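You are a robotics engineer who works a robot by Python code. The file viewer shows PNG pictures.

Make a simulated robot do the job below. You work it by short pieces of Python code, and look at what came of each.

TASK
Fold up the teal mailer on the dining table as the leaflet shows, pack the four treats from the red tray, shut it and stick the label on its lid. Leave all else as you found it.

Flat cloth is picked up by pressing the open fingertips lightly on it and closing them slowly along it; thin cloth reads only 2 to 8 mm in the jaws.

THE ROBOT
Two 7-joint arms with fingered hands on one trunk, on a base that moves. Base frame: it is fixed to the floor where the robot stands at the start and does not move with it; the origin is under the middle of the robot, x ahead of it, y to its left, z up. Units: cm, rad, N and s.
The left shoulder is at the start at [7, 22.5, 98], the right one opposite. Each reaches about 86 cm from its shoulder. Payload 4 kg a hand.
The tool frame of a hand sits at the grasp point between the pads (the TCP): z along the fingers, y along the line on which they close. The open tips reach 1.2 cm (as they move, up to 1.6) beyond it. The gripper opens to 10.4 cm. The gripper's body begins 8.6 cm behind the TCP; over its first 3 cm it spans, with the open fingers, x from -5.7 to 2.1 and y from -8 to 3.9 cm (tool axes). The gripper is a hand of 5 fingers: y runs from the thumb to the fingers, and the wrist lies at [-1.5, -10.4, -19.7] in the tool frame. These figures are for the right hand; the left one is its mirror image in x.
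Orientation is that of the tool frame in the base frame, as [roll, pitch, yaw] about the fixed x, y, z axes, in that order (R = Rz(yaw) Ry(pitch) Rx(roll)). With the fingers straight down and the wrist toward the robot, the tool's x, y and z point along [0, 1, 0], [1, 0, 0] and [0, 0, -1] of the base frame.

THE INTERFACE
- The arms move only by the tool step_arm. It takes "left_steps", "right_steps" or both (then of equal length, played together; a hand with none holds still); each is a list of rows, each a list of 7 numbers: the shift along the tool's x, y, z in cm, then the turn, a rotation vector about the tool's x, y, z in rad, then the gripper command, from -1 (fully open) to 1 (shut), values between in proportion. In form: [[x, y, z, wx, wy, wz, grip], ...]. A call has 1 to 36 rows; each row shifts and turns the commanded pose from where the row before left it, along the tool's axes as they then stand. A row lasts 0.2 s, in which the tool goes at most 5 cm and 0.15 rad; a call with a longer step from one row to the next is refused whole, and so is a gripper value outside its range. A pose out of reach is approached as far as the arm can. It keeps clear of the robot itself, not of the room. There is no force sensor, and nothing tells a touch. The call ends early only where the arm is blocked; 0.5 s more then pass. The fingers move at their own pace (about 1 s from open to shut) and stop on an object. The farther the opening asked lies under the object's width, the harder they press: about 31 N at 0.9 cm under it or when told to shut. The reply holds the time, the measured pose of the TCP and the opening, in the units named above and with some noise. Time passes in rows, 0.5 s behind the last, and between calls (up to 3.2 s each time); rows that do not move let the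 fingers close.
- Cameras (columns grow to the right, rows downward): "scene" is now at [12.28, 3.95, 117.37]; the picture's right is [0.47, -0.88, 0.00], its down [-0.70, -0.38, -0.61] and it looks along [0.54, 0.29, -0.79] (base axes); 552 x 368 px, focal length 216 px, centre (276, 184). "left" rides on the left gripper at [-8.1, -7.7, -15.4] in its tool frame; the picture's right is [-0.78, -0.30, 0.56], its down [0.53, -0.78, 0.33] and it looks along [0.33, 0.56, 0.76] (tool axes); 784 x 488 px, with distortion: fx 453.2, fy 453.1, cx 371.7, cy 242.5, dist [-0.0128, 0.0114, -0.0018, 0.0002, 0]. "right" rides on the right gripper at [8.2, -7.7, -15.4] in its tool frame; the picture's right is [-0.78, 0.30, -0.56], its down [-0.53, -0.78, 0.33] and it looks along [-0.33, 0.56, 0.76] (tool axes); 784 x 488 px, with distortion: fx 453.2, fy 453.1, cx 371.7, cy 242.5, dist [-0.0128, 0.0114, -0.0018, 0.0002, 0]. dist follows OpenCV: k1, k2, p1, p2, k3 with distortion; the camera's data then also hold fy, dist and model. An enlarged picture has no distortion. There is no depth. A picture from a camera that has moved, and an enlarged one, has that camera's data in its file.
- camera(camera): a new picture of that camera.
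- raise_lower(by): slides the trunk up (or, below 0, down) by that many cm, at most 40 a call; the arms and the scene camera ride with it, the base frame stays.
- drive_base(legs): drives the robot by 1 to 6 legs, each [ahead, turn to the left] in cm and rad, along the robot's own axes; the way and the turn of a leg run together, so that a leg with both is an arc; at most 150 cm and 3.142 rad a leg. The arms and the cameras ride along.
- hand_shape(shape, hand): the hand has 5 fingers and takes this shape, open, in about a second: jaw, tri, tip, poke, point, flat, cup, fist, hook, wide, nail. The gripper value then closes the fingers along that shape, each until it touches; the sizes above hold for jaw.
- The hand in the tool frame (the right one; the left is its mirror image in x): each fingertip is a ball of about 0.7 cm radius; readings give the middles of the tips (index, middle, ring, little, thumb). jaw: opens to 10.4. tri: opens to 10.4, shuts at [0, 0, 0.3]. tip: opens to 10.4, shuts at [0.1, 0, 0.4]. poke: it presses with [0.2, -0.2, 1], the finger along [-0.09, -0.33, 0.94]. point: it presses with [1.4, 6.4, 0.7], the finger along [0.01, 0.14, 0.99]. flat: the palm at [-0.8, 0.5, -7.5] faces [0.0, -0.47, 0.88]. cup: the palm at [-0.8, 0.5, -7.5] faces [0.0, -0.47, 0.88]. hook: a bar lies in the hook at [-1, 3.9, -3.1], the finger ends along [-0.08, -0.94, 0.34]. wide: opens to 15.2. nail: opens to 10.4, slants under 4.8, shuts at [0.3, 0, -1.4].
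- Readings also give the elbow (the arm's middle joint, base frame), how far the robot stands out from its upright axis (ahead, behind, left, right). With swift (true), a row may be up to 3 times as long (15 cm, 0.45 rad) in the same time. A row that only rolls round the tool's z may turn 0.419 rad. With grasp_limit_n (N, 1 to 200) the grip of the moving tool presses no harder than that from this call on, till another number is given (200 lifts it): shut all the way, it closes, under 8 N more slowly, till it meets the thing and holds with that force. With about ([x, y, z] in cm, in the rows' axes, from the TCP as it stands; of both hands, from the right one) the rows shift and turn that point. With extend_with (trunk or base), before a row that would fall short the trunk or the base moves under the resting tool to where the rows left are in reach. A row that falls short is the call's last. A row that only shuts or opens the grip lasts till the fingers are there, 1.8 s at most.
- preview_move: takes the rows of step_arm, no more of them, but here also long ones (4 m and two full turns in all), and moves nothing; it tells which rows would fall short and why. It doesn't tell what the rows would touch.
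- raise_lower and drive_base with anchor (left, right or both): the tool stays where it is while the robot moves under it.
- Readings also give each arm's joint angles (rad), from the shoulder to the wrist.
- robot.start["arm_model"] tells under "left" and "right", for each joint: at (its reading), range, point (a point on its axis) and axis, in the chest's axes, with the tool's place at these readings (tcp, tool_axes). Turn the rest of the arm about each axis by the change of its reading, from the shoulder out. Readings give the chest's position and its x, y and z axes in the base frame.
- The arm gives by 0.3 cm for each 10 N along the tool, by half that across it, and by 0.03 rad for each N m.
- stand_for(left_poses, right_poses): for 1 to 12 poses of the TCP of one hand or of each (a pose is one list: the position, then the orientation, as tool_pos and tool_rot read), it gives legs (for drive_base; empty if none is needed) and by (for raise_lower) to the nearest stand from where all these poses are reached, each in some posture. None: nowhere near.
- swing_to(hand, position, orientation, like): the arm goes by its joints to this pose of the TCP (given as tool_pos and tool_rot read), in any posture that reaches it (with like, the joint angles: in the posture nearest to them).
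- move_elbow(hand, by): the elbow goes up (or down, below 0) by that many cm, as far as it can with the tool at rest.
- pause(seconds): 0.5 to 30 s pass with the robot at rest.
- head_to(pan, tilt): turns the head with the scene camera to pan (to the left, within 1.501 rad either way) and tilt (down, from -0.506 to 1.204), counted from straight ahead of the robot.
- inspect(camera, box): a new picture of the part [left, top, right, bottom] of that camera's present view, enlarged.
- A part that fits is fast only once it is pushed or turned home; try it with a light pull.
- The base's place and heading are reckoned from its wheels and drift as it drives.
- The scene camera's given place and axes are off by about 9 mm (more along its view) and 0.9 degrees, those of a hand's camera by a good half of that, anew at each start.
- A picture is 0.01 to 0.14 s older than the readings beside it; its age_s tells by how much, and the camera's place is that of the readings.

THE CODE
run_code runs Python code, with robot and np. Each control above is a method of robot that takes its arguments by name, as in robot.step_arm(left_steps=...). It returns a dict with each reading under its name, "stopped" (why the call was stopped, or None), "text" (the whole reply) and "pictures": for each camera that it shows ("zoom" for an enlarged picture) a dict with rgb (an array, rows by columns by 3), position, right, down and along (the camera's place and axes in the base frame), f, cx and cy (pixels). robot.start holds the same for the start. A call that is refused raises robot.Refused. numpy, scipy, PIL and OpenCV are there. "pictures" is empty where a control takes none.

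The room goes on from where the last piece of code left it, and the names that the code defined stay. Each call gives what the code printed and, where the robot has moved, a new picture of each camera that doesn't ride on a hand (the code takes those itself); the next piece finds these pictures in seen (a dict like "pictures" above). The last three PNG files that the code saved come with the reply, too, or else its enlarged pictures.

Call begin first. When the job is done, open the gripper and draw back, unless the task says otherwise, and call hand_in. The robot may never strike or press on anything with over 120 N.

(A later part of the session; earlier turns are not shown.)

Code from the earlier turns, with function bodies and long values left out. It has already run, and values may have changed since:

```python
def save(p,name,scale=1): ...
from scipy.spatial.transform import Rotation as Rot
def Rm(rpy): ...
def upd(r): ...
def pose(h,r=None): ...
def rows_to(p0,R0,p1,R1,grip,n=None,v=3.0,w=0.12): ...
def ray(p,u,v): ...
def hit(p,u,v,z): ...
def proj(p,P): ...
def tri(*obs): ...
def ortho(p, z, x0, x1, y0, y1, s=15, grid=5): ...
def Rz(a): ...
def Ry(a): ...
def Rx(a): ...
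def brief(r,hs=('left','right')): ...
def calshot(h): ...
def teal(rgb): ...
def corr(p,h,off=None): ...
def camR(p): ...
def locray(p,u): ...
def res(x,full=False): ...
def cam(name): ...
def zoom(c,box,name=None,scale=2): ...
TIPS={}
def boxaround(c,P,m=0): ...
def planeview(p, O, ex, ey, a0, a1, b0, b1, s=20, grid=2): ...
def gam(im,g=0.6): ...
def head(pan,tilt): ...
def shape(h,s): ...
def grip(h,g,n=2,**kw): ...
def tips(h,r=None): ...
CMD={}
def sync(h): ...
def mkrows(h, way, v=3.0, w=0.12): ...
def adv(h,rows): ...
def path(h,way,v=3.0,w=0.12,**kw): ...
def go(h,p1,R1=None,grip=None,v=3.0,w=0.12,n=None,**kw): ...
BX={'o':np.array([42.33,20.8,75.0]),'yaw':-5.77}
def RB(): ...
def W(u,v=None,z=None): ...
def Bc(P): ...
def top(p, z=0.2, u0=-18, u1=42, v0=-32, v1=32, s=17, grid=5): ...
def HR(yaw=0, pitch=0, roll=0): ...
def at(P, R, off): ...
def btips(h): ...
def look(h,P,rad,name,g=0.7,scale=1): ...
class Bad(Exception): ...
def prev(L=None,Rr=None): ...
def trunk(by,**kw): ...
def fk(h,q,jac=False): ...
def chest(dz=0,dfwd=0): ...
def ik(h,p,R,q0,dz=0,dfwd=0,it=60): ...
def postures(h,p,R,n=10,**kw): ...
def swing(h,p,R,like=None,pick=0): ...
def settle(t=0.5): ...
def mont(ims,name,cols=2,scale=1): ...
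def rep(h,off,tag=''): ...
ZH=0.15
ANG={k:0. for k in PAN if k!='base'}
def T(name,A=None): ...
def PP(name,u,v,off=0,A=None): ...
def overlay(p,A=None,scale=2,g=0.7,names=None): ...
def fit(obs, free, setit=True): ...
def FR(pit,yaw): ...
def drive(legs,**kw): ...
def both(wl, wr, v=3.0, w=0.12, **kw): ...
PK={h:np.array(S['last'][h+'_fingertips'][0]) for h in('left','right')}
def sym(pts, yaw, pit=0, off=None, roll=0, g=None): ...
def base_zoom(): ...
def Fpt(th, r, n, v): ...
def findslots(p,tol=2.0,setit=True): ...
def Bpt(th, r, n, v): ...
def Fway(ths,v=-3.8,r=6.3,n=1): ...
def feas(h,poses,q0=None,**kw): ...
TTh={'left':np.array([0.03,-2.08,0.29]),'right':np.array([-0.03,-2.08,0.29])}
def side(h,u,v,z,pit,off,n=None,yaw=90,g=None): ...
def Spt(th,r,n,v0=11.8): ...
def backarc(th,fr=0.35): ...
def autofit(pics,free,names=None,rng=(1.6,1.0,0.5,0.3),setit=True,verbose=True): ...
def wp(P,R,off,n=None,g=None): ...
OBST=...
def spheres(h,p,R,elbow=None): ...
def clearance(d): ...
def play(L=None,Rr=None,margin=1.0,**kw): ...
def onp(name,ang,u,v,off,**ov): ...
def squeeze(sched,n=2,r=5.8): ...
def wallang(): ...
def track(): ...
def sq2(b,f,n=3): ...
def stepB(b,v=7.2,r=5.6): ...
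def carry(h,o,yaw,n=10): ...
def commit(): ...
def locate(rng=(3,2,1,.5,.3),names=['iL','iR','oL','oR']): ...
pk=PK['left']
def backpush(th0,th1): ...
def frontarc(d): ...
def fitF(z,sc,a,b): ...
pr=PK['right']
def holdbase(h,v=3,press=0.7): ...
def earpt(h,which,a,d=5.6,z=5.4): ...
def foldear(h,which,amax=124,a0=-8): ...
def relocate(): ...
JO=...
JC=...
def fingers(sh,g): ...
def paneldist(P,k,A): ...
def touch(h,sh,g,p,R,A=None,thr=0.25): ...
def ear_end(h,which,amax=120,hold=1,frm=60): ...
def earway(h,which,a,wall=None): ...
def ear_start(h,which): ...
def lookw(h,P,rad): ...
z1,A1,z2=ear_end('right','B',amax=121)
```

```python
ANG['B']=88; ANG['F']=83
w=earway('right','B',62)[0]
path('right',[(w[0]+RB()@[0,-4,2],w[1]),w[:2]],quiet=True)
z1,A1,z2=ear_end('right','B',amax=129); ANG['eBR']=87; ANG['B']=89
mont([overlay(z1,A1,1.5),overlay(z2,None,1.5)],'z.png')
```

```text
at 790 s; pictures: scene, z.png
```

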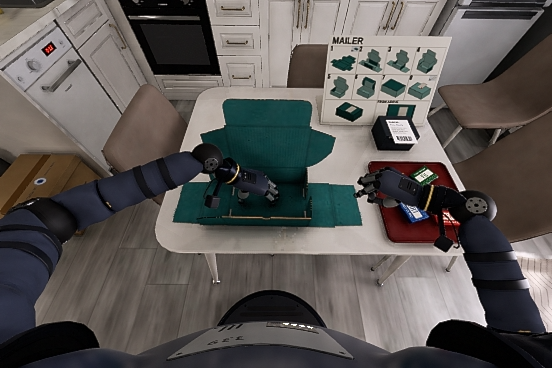

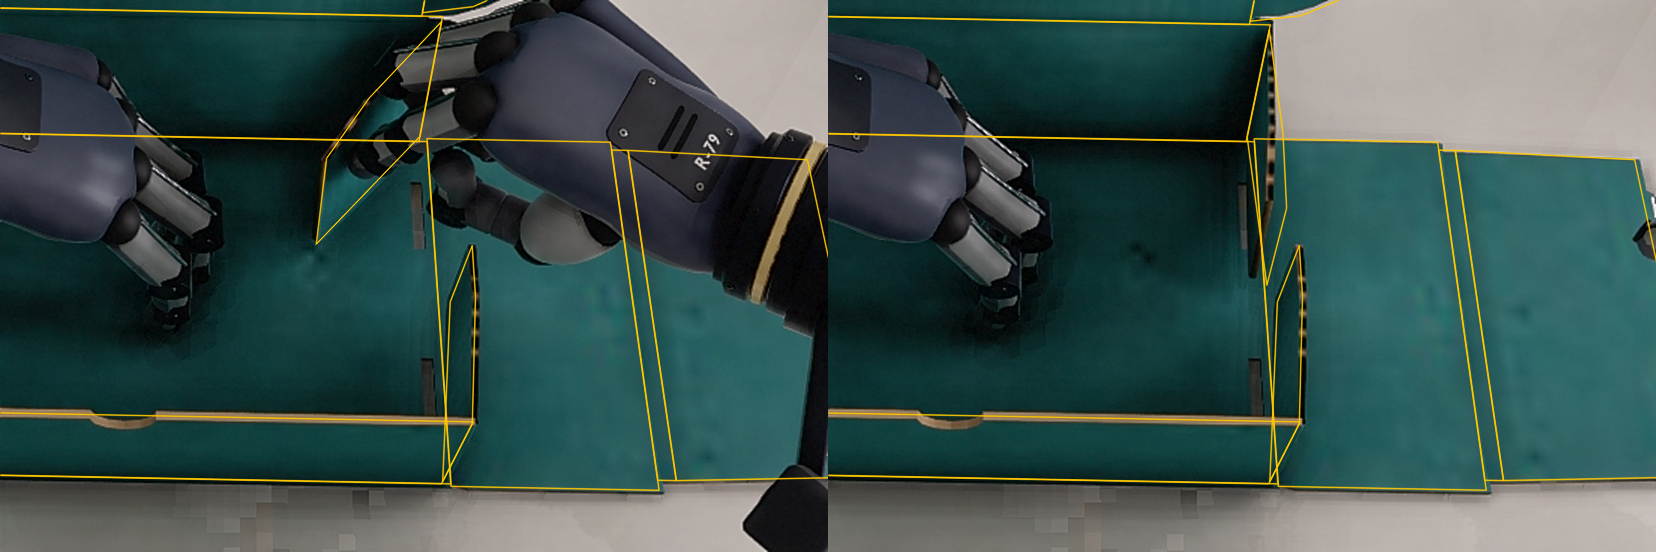

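```python
ANG.update(eBR=92,B=87.5)
path('left',[(CMD['left'][0]+[0,0,10],None),(W(-3,24,13),HR(-65,10))],quiet=True)
shape('left','poke'); go('right',W(-2,-24,14),HR(70,10),quiet=True); shape('right','jaw')
holdbase('right',v=2.5,press=0.5); locate((1,.5,.3))
ear_start('left','F')
```

```text
{'du': 0.02, 'dv': -0.07, 'dyaw': 0.07} n 69 med 0.064
{'du': -0.09, 'dv': -0.01, 'dyaw': 0.25} n 44 med 0.026
at 809 s; pictures: scene, z.png
```

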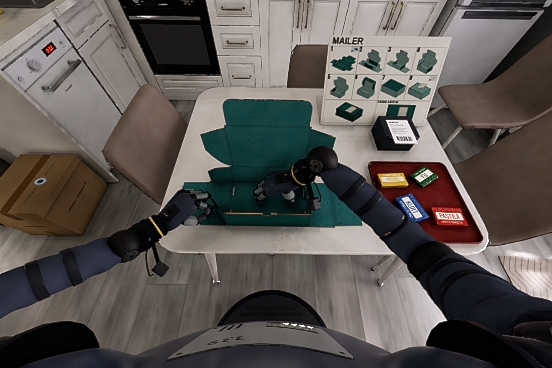

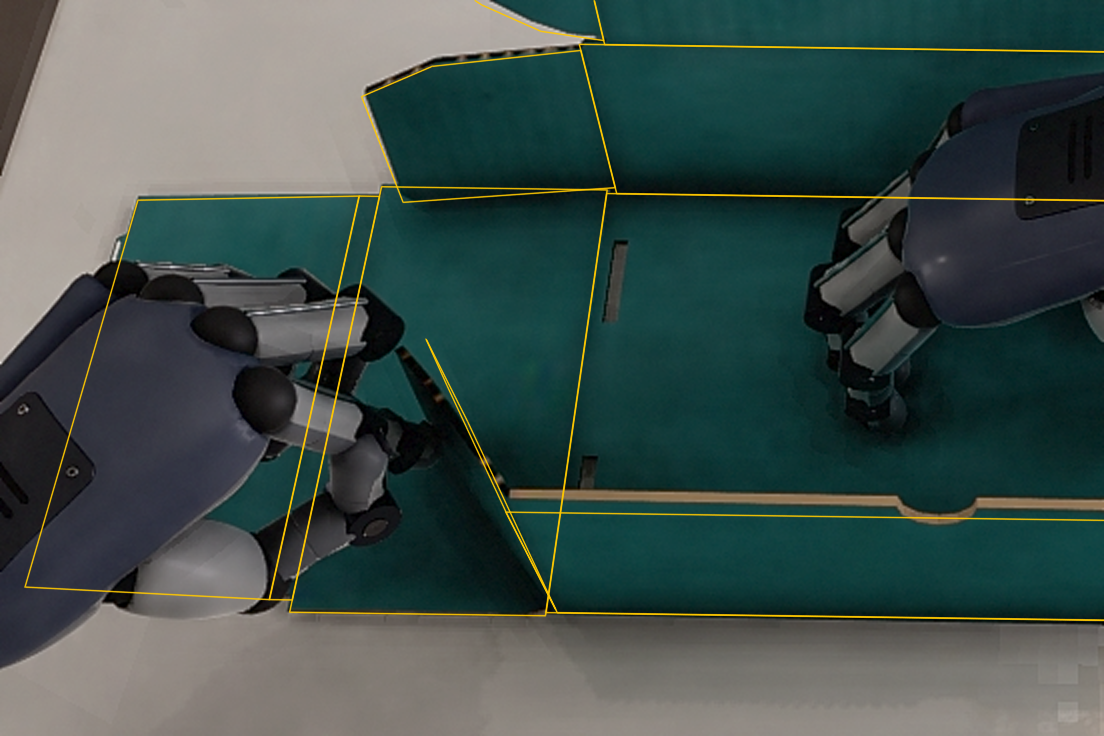

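```python
ANG['F']=85
z1,A1,z2=ear_end('left','F',amax=124); ANG['eFL']=88
mont([overlay(z1,A1,1.5),overlay(z2,None,1.5)],'z0.png')
ear_start('left','B')
```

```text
Traceback (most recent call last):
  File "code115", line 7, in ear_end
    path(h,[earway(h,which,a)[0] for a in (106,92,78,66)]+[(w[0]+RB()@[0,s*4,2],w[1]),wp([-3,s*24,11],HR(-s*60,35),PK[h])],quiet=True); settle(1)
    ~~~~^^^^^^^^^^^^^^^^^^^^^^^^^^^^^^^^^^^^^^^^^^^^^^^^^^^^^^^^^^^^^^^^^^^^^^^^^^^^^^^^^^^^^^^^^^^^^^^^^^^^^^^^^^^^^^^^^^^^^^^^^^^^^^
  File "code18", line 48, in path
    return play(L=rows,**kw) if h=='left' else play(Rr=rows,**kw)
           ~~~~^^^^^^^^^^^^^
  File "code82", line 38, in play
    return _play(L=L,Rr=Rr,**kw)
  File "code27", line 17, in play
    r=upd(robot.step_arm(**{h+'_steps':d[h][i:i+36] for h in d},**kw))
          ~~~~~~~~~~~~~~^^^^^^^^^^^^^^^^^^^^^^^^^^^^^^^^^^^^^^^^^^^^^
Refused: row 1 steps farther than a row can; nothing moved
at 812 s; pictures: scene, 1316_zoom.png
```

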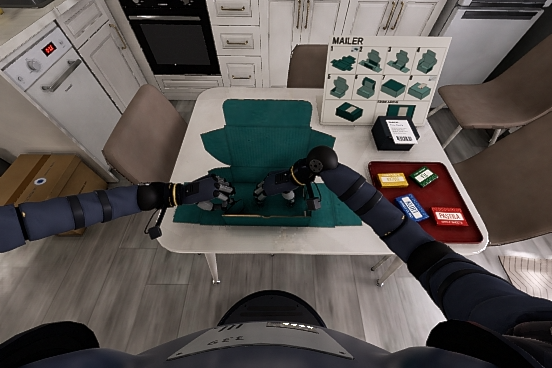

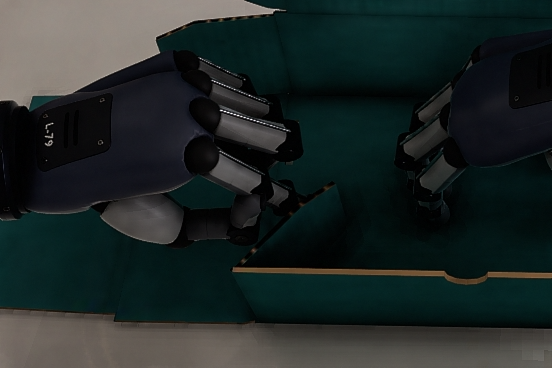

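```python
_rows_to=rows_to
def rows_to(p0,R0_,p1,R1,grip,n=None,v=3.0,w=0.12):
    if n is not None:
        n=max(n,int(np.ceil(max(np.linalg.norm(p1-p0)/4.8,np.linalg.norm(Rot.from_matrix(R0_.T@R1).as_rotvec())/0.145))))
    return _rows_to(p0,R0_,p1,R1,grip,n=n,v=v,w=w)
h='left'; w=earway(h,'F',66)[0]
path(h,[earway(h,'F',a)[0] for a in (106,92,78,66)]+[(w[0]+RB()@[0,4,2],w[1]),wp([-3,24,11],HR(-60,35),PK[h])],quiet=True); settle(1)
ANG['eFL']=88; z2=look('scene',[0,11,4],12,None); save(overlay(z2,None,1.5),'z0.png')
ear_start('left','B')
```

```text
Traceback (most recent call last):
  File "code125", line 10, in <module>
    ear_start('left','B')
    ~~~~~~~~~^^^^^^^^^^^^
  File "code116", line 18, in ear_start
    path(h,way,quiet=True)
    ~~~~^^^^^^^^^^^^^^^^^^
  File "code18", line 48, in path
    return play(L=rows,**kw) if h=='left' else play(Rr=rows,**kw)
           ~~~~^^^^^^^^^^^^^
  File "code82", line 37, in play
    if bad: raise Bad('clearance %s'%bad)
            ^^^^^^^^^^^^^^^^^^^^^^^^^^^^^
Bad: clearance {'l-chairL1': (-1.1, 6, 14)}
at 816 s; pictures: scene, z0.png
```

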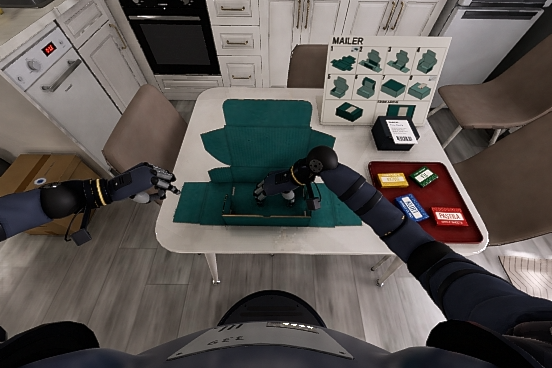

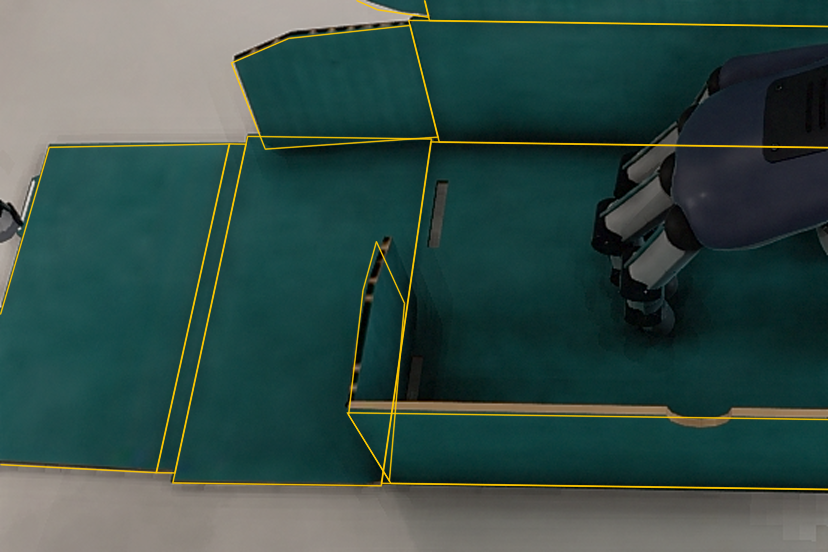

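```python
ANG.update(eFL=91,F=87.5)
def earBL(a):
    A=dict(ANG,B=np.interp(a,[0,20,100,124],[87.5,91,91,88]),eBL=max(a,6))
    P=PP('eBL',7.75+np.interp(a,[20,70],[3.6,4.9]),11.8+5.8,-0.87,dict(A,eBL=a))
    return wp(P,RB()@Ry(np.interp(a,[0,25,55],[8,5,0]))@RB().T@HR(-np.interp(a,[0,40,90],[72,64,60]),np.interp(a,[10,70],[30,45])),pk,1),A
for a in (-10,6,20,40,60,80,100,124):
    w,A=earBL(a); print(a,touch('left','poke',-1,w[0],w[1],A))
w0=earBL(-12)[0]; Rs=HR(-55,18)
way=[wp([4,22,9],Rs,pk),wp([9.6,21,5.5],Rs,pk),wp([10.2,19,4.2],HR(-62,22),pk),w0[:2]]
for w in way: print(touch('left','poke',-1,w[0],w[1]))
print({k:v for k,v in clearance({'left':mkrows('left',way+[earBL(a)[0] for a in (0,20,40,60)])}).items() if v[0]<6})
```

```text
-10 []
6 ['eBL:itip -0.0']
20 ['eBL:itip 0.0']
40 ['eBL:itip 0.0']
60 ['eBL:itip 0.0']
80 ['eBL:itip 0.0']
100 ['eBL:itip 0.0']
124 ['eBL:itip 0.0']
[]
[]
[]
[]
{'l-chairL1': (2.5, 10, 14)}
at 816 s; pictures: none, as the robot has not moved
```

```python
path('left',way,quiet=True,margin=0.8,v=2)
path('left',[earBL(a)[0] for a in (-4,4,12,20,28,36,44,52,60)],margin=0.8)
locate((1,.5,.3)); z=look('scene',[0,12,4],13,None); save(overlay(z,earBL(60)[1],1.5),'z.png')
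```

```text
l [ 3.21 15.92  4.8 ] err [ 0.06  0.17 -0.02] rot [ 0.1  0.1 -0.2] w 0.0 t 821.5
{'du': 0.09, 'dv': -0.02, 'dyaw': -0.26} n 64 med 0.037
at 821 s; pictures: scene, z.png
```

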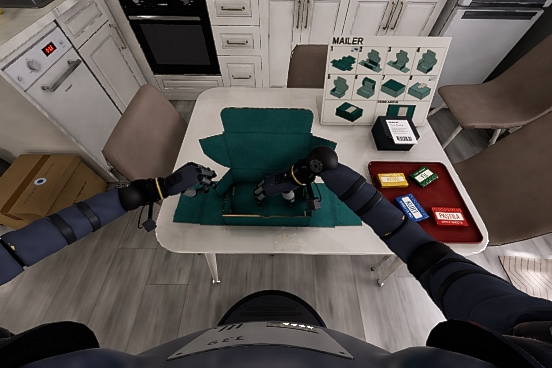

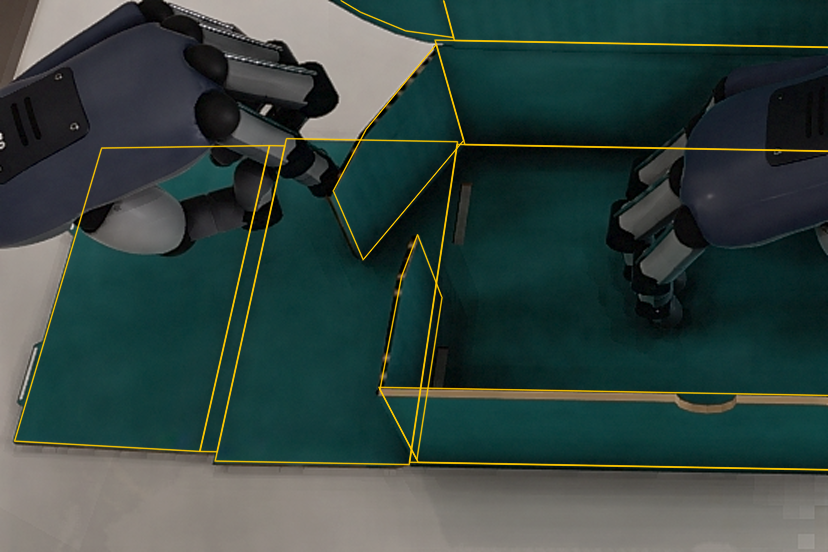

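```python
h='left'
path(h,[earBL(a)[0] for a in np.linspace(70,124,7)],quiet=True); settle(1)
w=earBL(66)[0]
path(h,[earBL(a)[0] for a in (106,92,78,66)]+[(w[0]+RB()@[0,4,2],w[1]),wp([-3,24,11],HR(-60,35),PK[h])],quiet=True); settle(1)
ANG.update(eBL=89,B=88,F=86); z=look('scene',[0,0,4],17,None); save(overlay(z),'z.png')
```

```text
at 828 s; pictures: scene, z.png
```

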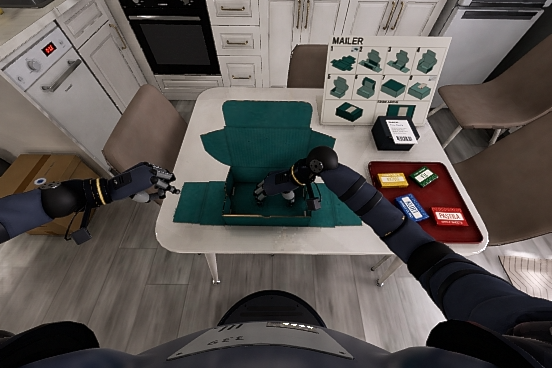

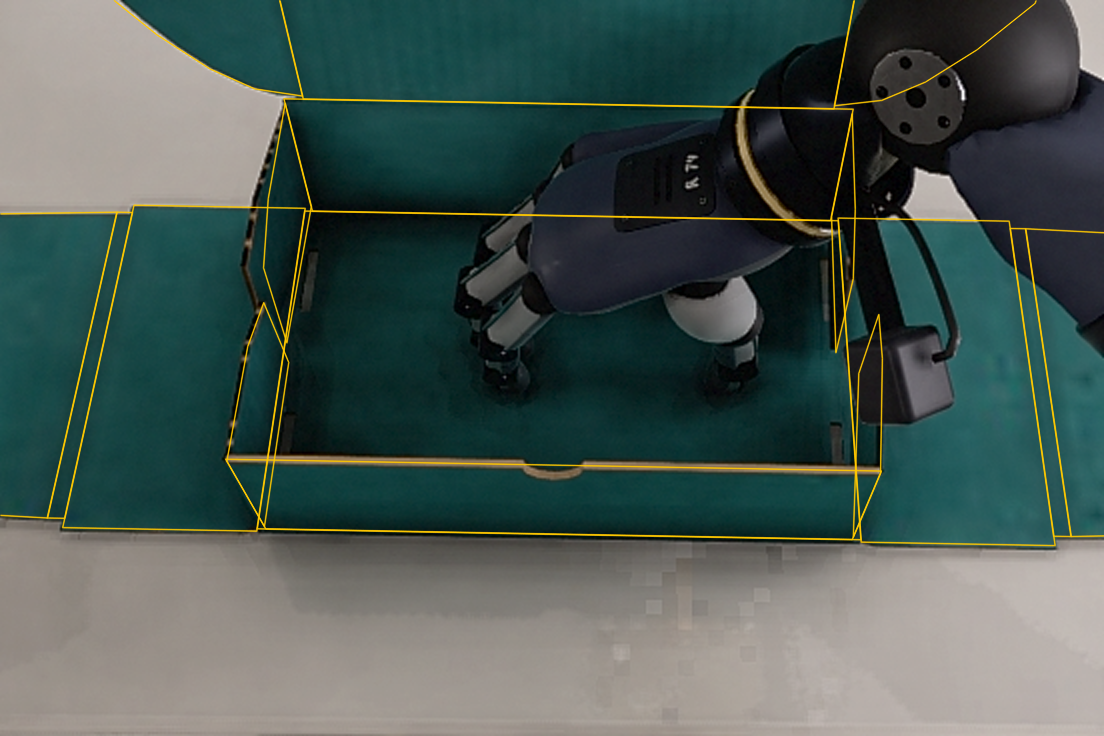

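```python
w=earBL(64)[0]
path(h,[(w[0]+RB()@[0,4,2],w[1]),w[:2]]+[earBL(a)[0] for a in np.linspace(74,128,7)],quiet=True); settle(1.5)
path(h,[earBL(a)[0] for a in (110,94,78,66)]+[(w[0]+RB()@[0,4,2],w[1]),wp([-3,24,11],HR(-60,35),PK[h])],quiet=True); settle(1)
z=look('scene',[0,8,4],12,None); mont([overlay(z,None,1.42)[:488],overlay(cam('left'),None,1)],'z.png')
```

```text
at 835 s; pictures: scene, z.png
```

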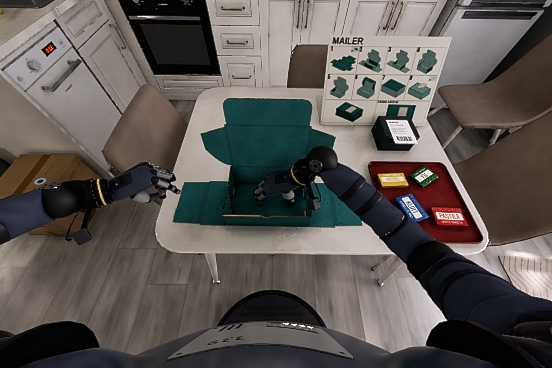

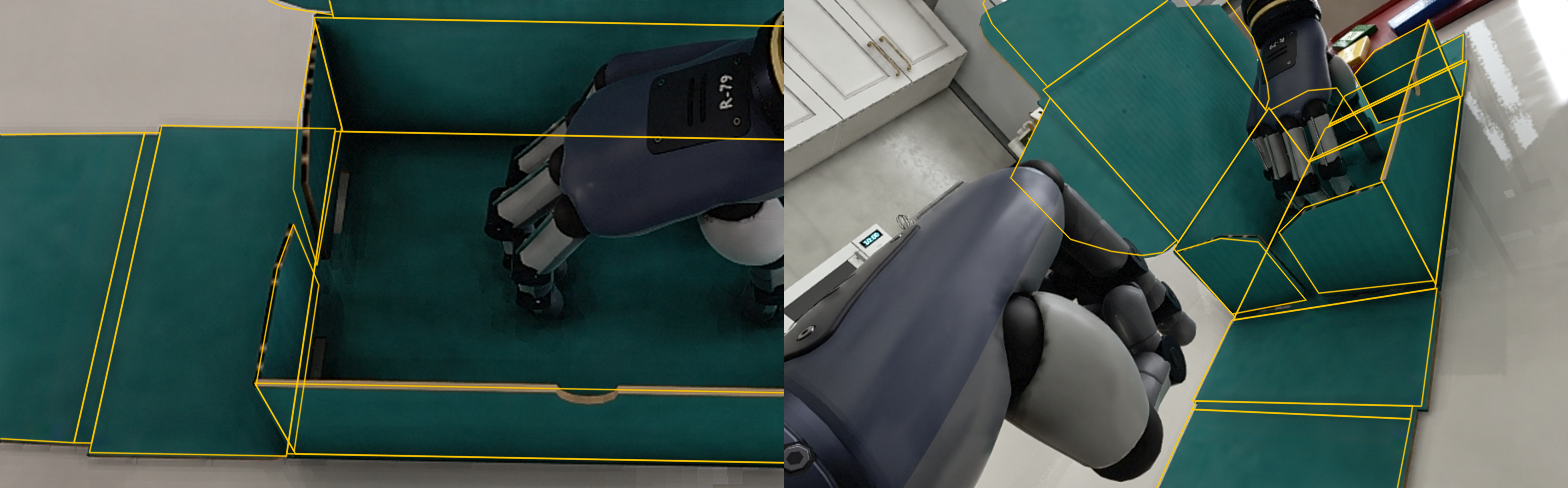

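```python
ANG.update(eBL=91,B=87,F=86)
path('right',[(CMD['right'][0]+[0,0,2],None),(W(-0.8,-4,2.5),HR(88))],quiet=True); go('right',W(-0.8,-4,0.5),v=0.8,quiet=True)
locate((1,.5,.3))
shape('left','tip'); grip('left',0.5); grip('left',0.5)
def flaplift(h,u=-1):
    o=TTh[h]
    path(h,[side(h,u,30,6,12,o),side(h,u,30,1.8,12,o)],quiet=True)
    path(h,[side(h,u,29.7,0.6,12,o,3),side(h,u,28.5,0.6,12,o,4),side(h,u,28.45,0.6,25,o,3),side(h,u,28.4,0.7,38,o,3),side(h,u,28.3,1.5,38,o,3)]
      +[side(h,u,12.15+r*np.cos(np.radians(a)),ZH+r*np.sin(np.radians(a)),38,o,1) for a,r in [(8,16.15),(12,16.12),(17,16.05),(22,15.95),(27,15.85),(32,15.7),(37,15.55),(42,15.4)]]); rep(h,o)
flaplift('left')
ANG.update(oL=22,sL=20,iL=20)
z=look('scene',[0,18,6],14,None); mont([overlay(z,None,1.42)[:488],overlay(cam('left'),None,1)],'z.png')
```

```text
{'du': 0.02, 'dv': 0.02, 'dyaw': 0.04} n 88 med 0.053
Traceback (most recent call last):
  File "code130", line 11, in <module>
    flaplift('left')
    ~~~~~~~~^^^^^^^^
  File "code130", line 9, in flaplift
    path(h,[side(h,u,29.7,0.6,12,o,3),side(h,u,28.5,0.6,12,o,4),side(h,u,28.45,0.6,25,o,3),side(h,u,28.4,0.7,38,o,3),side(h,u,28.3,1.5,38,o,3)]
    ~~~~^^^^^^^^^^^^^^^^^^^^^^^^^^^^^^^^^^^^^^^^^^^^^^^^^^^^^^^^^^^^^^^^^^^^^^^^^^^^^^^^^^^^^^^^^^^^^^^^^^^^^^^^^^^^^^^^^^^^^^^^^^^^^^^^^^^^^^^
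  File "code18", line 48, in path
    return play(L=rows,**kw) if h=='left' else play(Rr=rows,**kw)
           ~~~~^^^^^^^^^^^^^
  File "code82", line 37, in play
    if bad: raise Bad('clearance %s'%bad)
            ^^^^^^^^^^^^^^^^^^^^^^^^^^^^^
Bad: clearance {'l-chairL1': (1.2, 15, 14)}
at 844 s; pictures: scene, 1358_zoom.png
```

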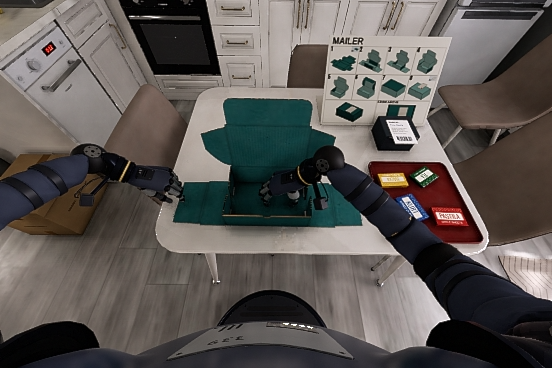

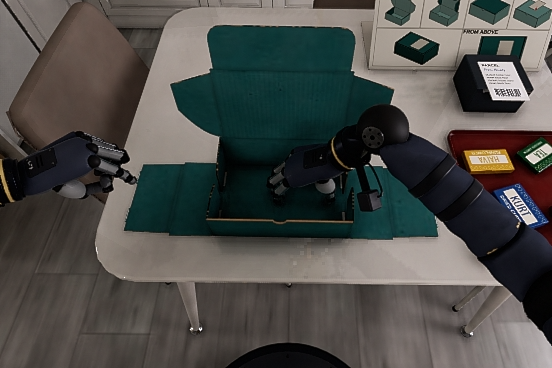

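```python
import inspect as _I
ps=cam('scene'); pl=cam('left'); pr_=cam('right')
save(overlay(ps,scale=2),'s.png') if False else None
import PIL.Image as _PI
for nm,p in (('s',ps),('l',pl),('r',pr_)):
    im=overlay(p,scale=2 if nm=='s' else 1)
    _PI.fromarray(im).save(nm+'.png')
```

```text
at 844 s; pictures: s.png, l.png, r.png
```

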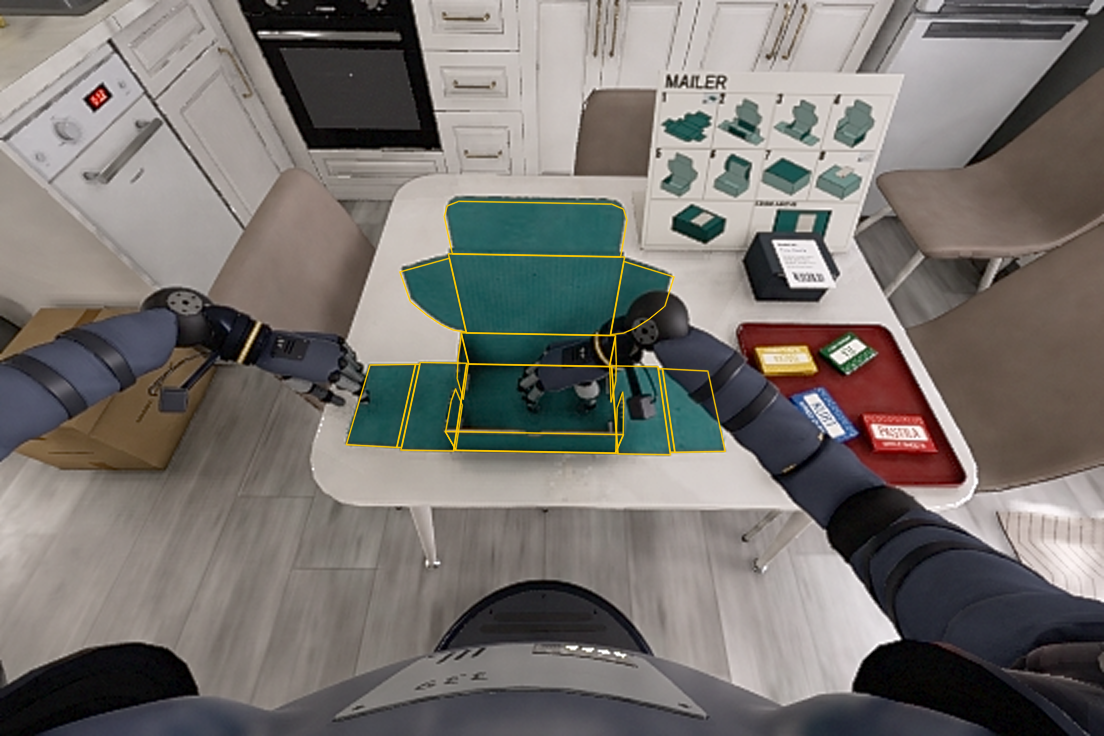

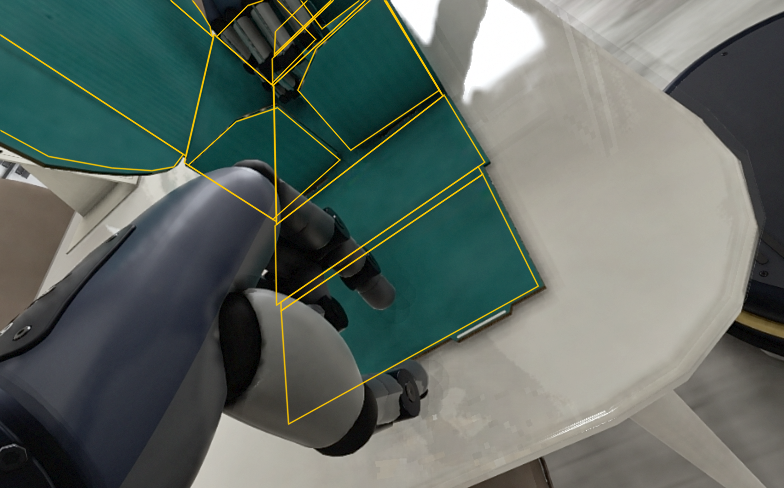

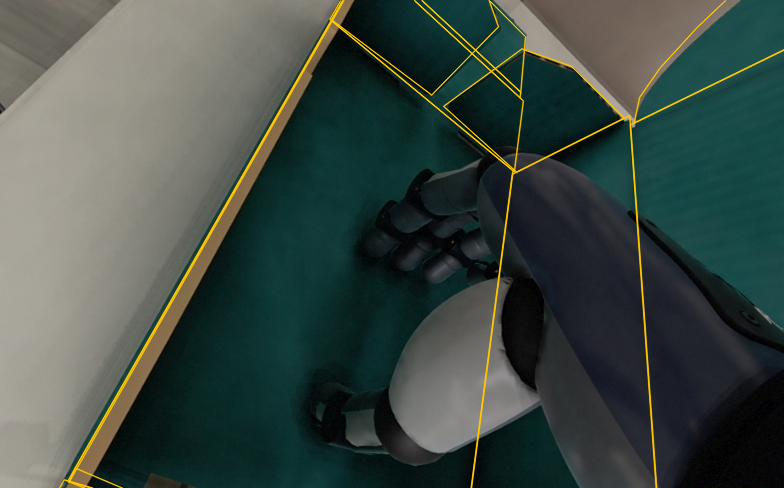

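```python
for k in TIPS:
    if k[0] in('jaw','tip','nail'): print(k,np.round(TIPS[k],1).tolist())
z=zoom('scene',[315,30,459,126]); save(z,'leaf.png',2)
```

```text
('jaw', -1) [[0.6, 5.7, 0.3], [-1.1, 5.9, 0.4], [-2.8, 5.9, -0.0], [-4.4, 5.7, -1.9], [0.0, -5.9, 0.2]]
('jaw', -0.5) [[0.6, 4.5, 0.4], [-1.2, 4.6, 0.4], [-2.7, 4.7, -0.0], [-4.2, 4.7, -1.4], [-0.0, -4.7, 0.3]]
('jaw', 0) [[0.6, 3.3, 0.3], [-1.1, 3.2, 0.4], [-2.7, 3.4, -0.0], [-4.2, 3.6, -1.2], [0.0, -3.3, 0.3]]
('jaw', 0.3) [[0.6, 2.5, 0.4], [-1.1, 2.6, 0.4], [-2.7, 2.6, 0.0], [-4.1, 2.8, -1.2], [0.0, -2.6, 0.2]]
('jaw', 0.6) [[0.6, 1.7, 0.4], [-1.1, 1.7, 0.4], [-2.7, 1.8, 0.0], [-4.3, 2.0, -1.2], [0.0, -1.6, 0.2]]
('jaw', 0.85) [[0.6, 1.1, 0.4], [-1.1, 1.1, 0.3], [-2.7, 1.2, 0.0], [-4.4, 1.4, -1.2], [-0.0, -1.2, 0.3]]
('jaw', 1) [[0.8, 0.3, 0.4], [-1.0, 0.4, 0.3], [-2.7, 0.4, 0.1], [-4.2, 0.6, -1.2], [-0.1, 0.2, 0.0]]
('tip', -1) [[0.0, 5.9, 0.2], [-0.9, -0.4, -4.8], [-2.5, -0.8, -5.5], [-3.7, -0.8, -6.2], [0.0, -5.9, 0.2]]
('tip', -0.5) [[-0.0, 4.5, 0.4], [-0.9, -0.4, -4.8], [-2.5, -0.8, -5.5], [-3.6, -0.8, -6.2], [-0.0, -4.7, 0.3]]
('tip', 0) [[-0.0, 3.3, 0.4], [-0.9, -0.4, -4.8], [-2.5, -0.7, -5.5], [-3.7, -0.8, -6.2], [-0.0, -3.4, 0.3]]
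('tip', 0.3) [[-0.0, 2.5, 0.4], [-0.9, -0.4, -4.8], [-2.5, -0.8, -5.5], [-3.6, -0.8, -6.1], [0.0, -2.6, 0.3]]
('tip', 0.6) [[0.1, 1.7, 0.4], [-0.9, -0.4, -4.8], [-2.5, -0.8, -5.5], [-3.6, -0.9, -6.1], [0.1, -1.9, 0.3]]
('tip', 0.85) [[0.1, 1.1, 0.3], [-0.9, -0.4, -4.8], [-2.5, -0.7, -5.7], [-3.6, -0.9, -6.1], [0.0, -1.2, 0.3]]
('tip', 1) [[0.1, 0.3, 0.4], [-0.9, -0.4, -5.1], [-2.4, -0.7, -6.0], [-3.6, -0.8, -6.6], [-0.4, -0.3, 0.1]]
('nail', -1) [[-0.1, 5.7, 0.3], [-0.9, -0.5, -4.7], [-2.5, -0.7, -5.5], [-3.8, -0.8, -6.2], [0.0, -6.0, 0.2]]
('nail', -0.5) [[0.1, 4.6, 0.5], [-0.9, -0.5, -4.7], [-2.5, -0.7, -5.5], [-3.8, -0.8, -6.2], [0.0, -4.6, 0.3]]
('nail', 0) [[0.1, 2.6, -1.2], [-0.9, -0.3, -5.0], [-2.5, -0.7, -5.9], [-3.6, -0.8, -6.5], [0.1, -2.8, -0.9]]
('nail', 0.3) [[0.2, 2.5, -1.4], [-0.8, -0.4, -4.7], [-2.5, -0.8, -5.6], [-3.6, -0.8, -6.2], [0.2, -2.6, -1.5]]
('nail', 0.6) [[0.2, 1.8, -1.5], [-0.9, -0.4, -4.6], [-2.5, -0.7, -5.4], [-3.6, -0.8, -6.2], [0.2, -1.8, -1.5]]
('nail', 0.85) [[0.3, 1.0, -1.4], [-0.9, -0.4, -4.8], [-2.4, -0.7, -5.7], [-3.6, -0.8, -6.2], [0.3, -1.2, -1.5]]
('nail', 1) [[0.5, 0.3, -1.5], [-0.8, -0.4, -5.0], [-2.5, -0.7, -5.8], [-3.6, -0.8, -6.4], [0.2, -0.6, -1.5]]
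at 844 s; pictures: leaf.png
```

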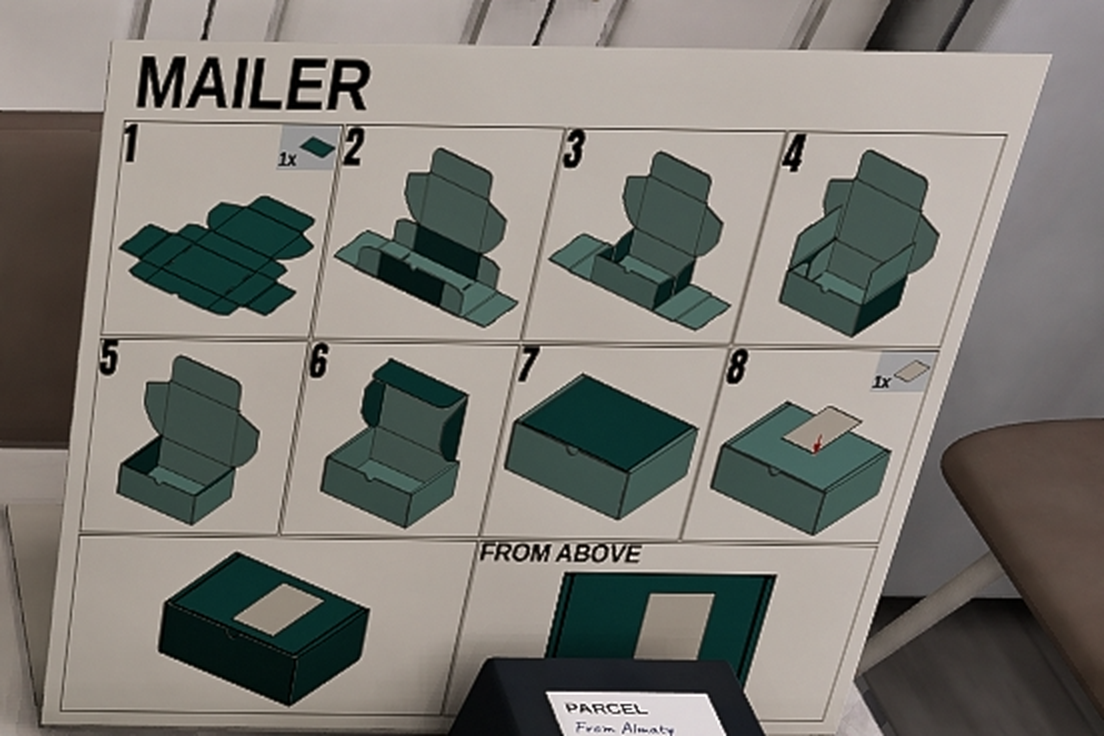

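```python
def liftway(h,u,yaw,pit=38):
    o=TTh[h]
    return [side(h,u,30,1.8,12,o,None,yaw),side(h,u,29.7,0.6,12,o,3,yaw),side(h,u,28.5,0.6,12,o,4,yaw),side(h,u,28.45,0.6,25,o,3,yaw),side(h,u,28.4,0.7,pit,o,3,yaw),side(h,u,28.3,1.5,pit,o,3,yaw)]+[side(h,u,12.15+r*np.cos(np.radians(a)),ZH+r*np.sin(np.radians(a)),pit,o,1,yaw) for a,r in [(8,16.15),(12,16.12),(17,16.05),(22,15.95),(27,15.85),(32,15.7),(37,15.55),(42,15.4)]]
for u,yaw in [(-1,90),(-1,84),(-1,78)]:
    rows=mkrows('left',liftway('left',u,yaw)); print(u,yaw,len(rows),{k:v for k,v in clearance({'left':rows}).items() if v[0]<8},prev(L=rows))
```

```text
-1 90 25 {'l-table': (6.4, 13, 12), 'l-chairL1': (1.2, 16, 14)} []
-1 84 25 {'l-table': (6.4, 13, 12), 'l-chairL1': (3.1, 11, 14)} []
-1 78 26 {'l-table': (6.3, 14, 12), 'l-chairL1': (4.5, 0, 14)} []
at 844 s; pictures: scene
```

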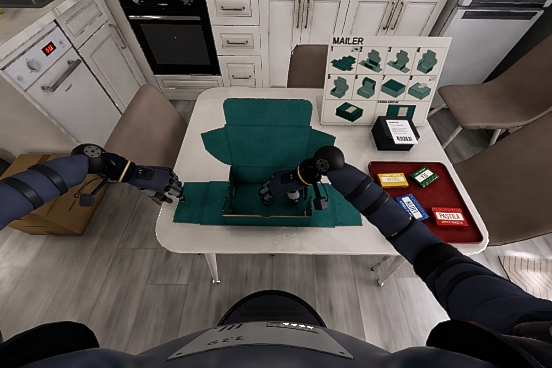

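```python
way=liftway('left',-1,82)
path('left',way[:1],quiet=True)
path('left',way[1:]); rep('left',TTh['left'])
pl=cam('left'); save(gam(pl['rgb']),'l.png')
z=look('scene',[0,16,4],17,'s.png',scale=1.5)
```

```text
l [-0.7  22.18 12.07] err [0.12 0.04 0.11] rot [ 0.4 -0.2  0.2] w 2.49 t 850.1
 cmd [-1.   23.59 10.45] is [-0.88 23.64 10.58] tips [-0.47 20.36 12.97 -0.87 23.57 10.65]
at 851 s; pictures: scene, l.png, s.png
```

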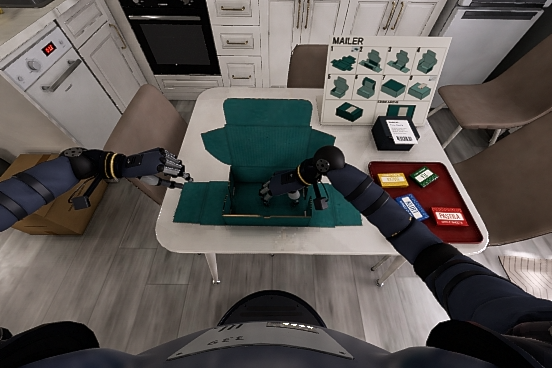

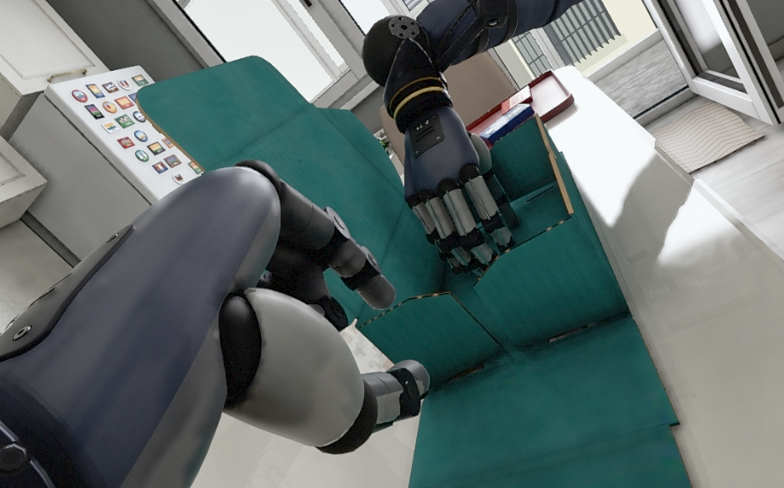

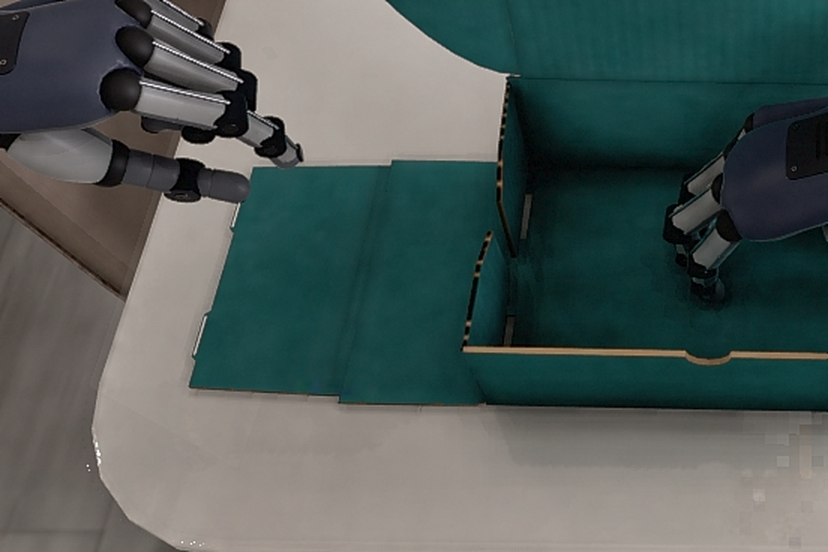

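```python
ANG.update(oL=0,sL=0,iL=0)
z0=locate(); print(BX)
autofit([z,pl],['oL','iL'],['oL','iL'],setit=False)
mont([overlay(z,scale=1),overlay(pl,scale=1)],'m.png',2) if False else None
save(overlay(z,scale=1.5),'s.png'); save(overlay(pl,scale=1),'l.png')
print(Bc(pose('right')[0]),btips('right'))
```

```text
{'du': -0.03, 'dv': 0.02, 'dyaw': -0.0} n 85 med 0.056
{'o': array([39.05, 22.56, 75.  ]), 'yaw': np.float64(-5.425087270581385)}
{'oL': -2.76, 'iL': 5.94} n 67 med 0.046
[-0.78 -3.87  1.4 ] [[-1.23  0.24  1.02]
 [ 0.48  0.39  1.06]
 [ 2.04  0.39  1.42]
 [ 3.63  0.47  2.73]
 [-0.88 -7.65  1.08]]
at 851 s; pictures: s.png, l.png
```

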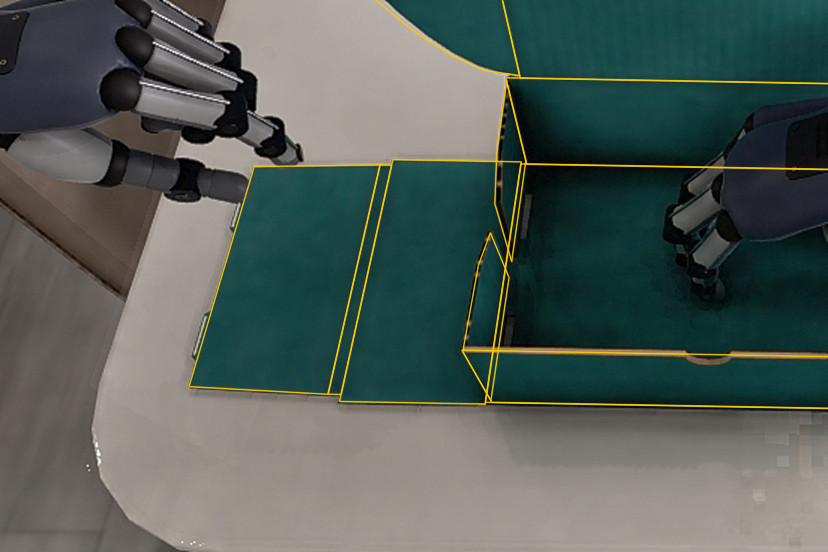

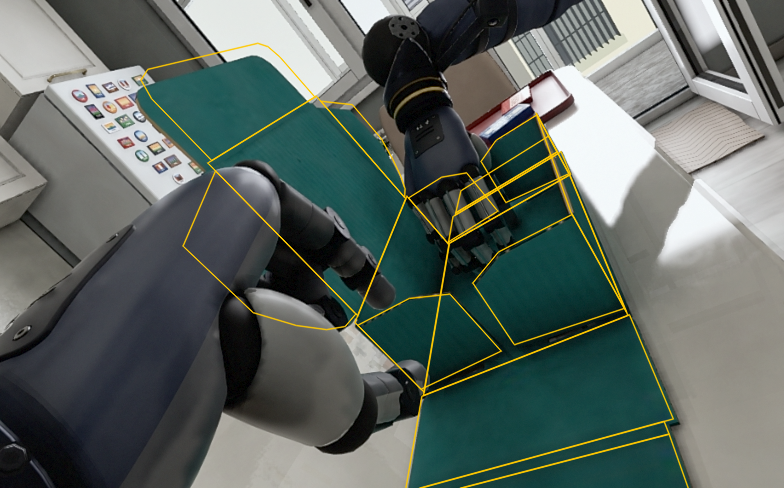

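```python
h='left'; o=TTh[h]; Y=82
path(h,[side(h,-1,30.5,9,25,o,None,Y),side(h,-1,30.2,1.8,12,o,None,Y)],quiet=True)
path(h,[side(h,-1,29.7,0.6,12,o,3,Y)],quiet=True); rep(h,o,'down')
path(h,[side(h,-1,28.5,0.6,12,o,4,Y)],quiet=True); rep(h,o,'in')
a=look('left',[-1,28.3,0.6],2.5,None)
path(h,[side(h,-1,28.45,0.6,25,o,3,Y),side(h,-1,28.4,0.7,38,o,3,Y)],quiet=True); rep(h,o,'roll')
b=look('left',[-1,28.3,0.6],2.5,None)
mont([gam(a['rgb']),gam(b['rgb'])],'m.png',2)
```

```text
down cmd [-1.  29.7  0.6] is [-0.91 29.74  0.89] tips [-0.39 25.76  1.59 -0.96 29.73  0.82]
in cmd [-1.  28.5  0.6] is [-0.88 28.7   0.94] tips [-0.36 24.72  1.64 -0.93 28.71  0.72]
roll cmd [-1.  28.4  0.7] is [-1.   28.59  0.94] tips [-0.59 25.32  3.33 -1.   28.57  0.93]
at 857 s; pictures: scene, m.png
```

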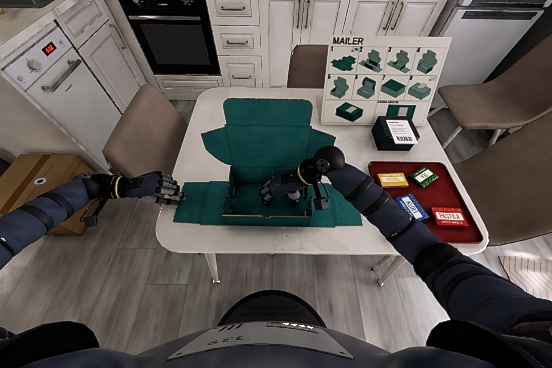

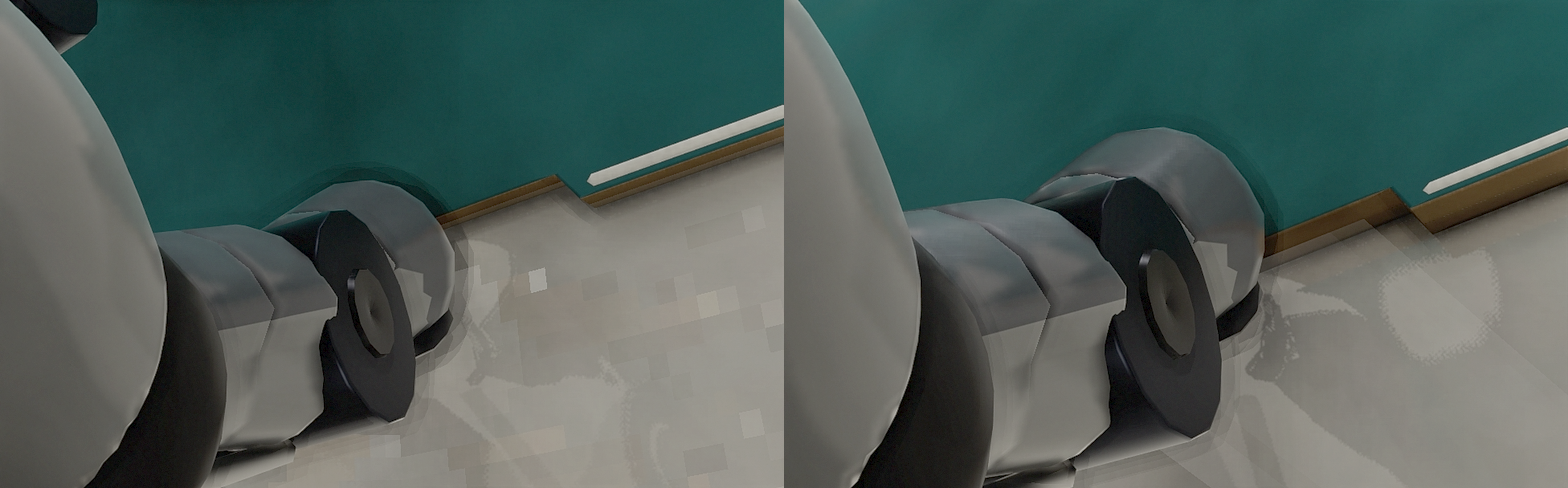

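```python
a=look('scene',[-1,28.3,0.6],5,None)
b=look('left',[-1,28.3,0.6],1.3,None)
save(gam(a['rgb'],0.6),'a.png',2); save(gam(b['rgb'],0.5),'b.png',1.3)
print(JO['t'],JC['t'])
```

```text
[(0.5, -4.1, -4.7), (0.2, -5.4, -1.4), (0, -5.9, 0.2)] [(0.4, -3.2, -4.8), (0.1, -2.0, -1.4), (0, -1.18, 0.34)]
at 857 s; pictures: a.png, b.png
```

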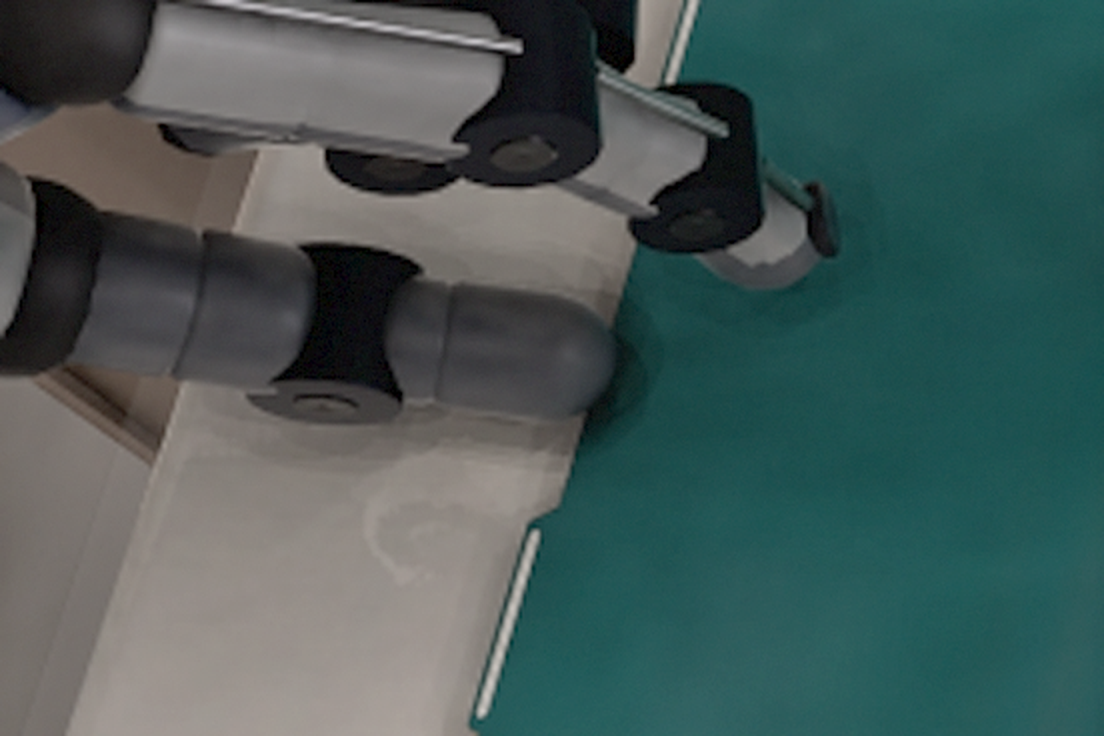

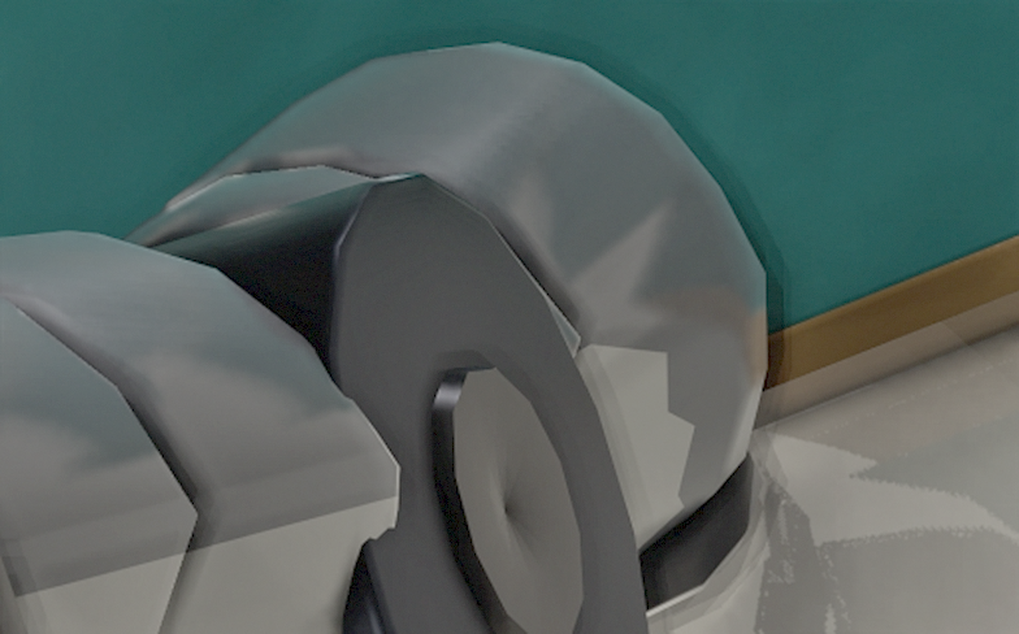

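```python
path(h,[side(h,-1,28.15,0.65,44,o,3,80)],quiet=True); rep(h,o,'in')
a=look('left',[-1,28.3,0.6],2.5,None)
path(h,[side(h,-1,28.1,1.7,44,o,4,80)],quiet=True); rep(h,o,'up')
b=look('left',[-1,28.3,1.6],2.5,None)
mont([gam(a['rgb']),gam(b['rgb'])],'m.png',2)
```

```text
in cmd [-1.   28.15  0.65] is [-0.95 28.59  0.9 ] tips [-0.48 25.58  3.61 -1.   28.62  0.81]
up cmd [-1.  28.1  1.7] is [-0.84 28.61  1.81] tips [-0.37 25.6   4.51 -0.89 28.64  1.72]
at 861 s; pictures: scene, m.png
```

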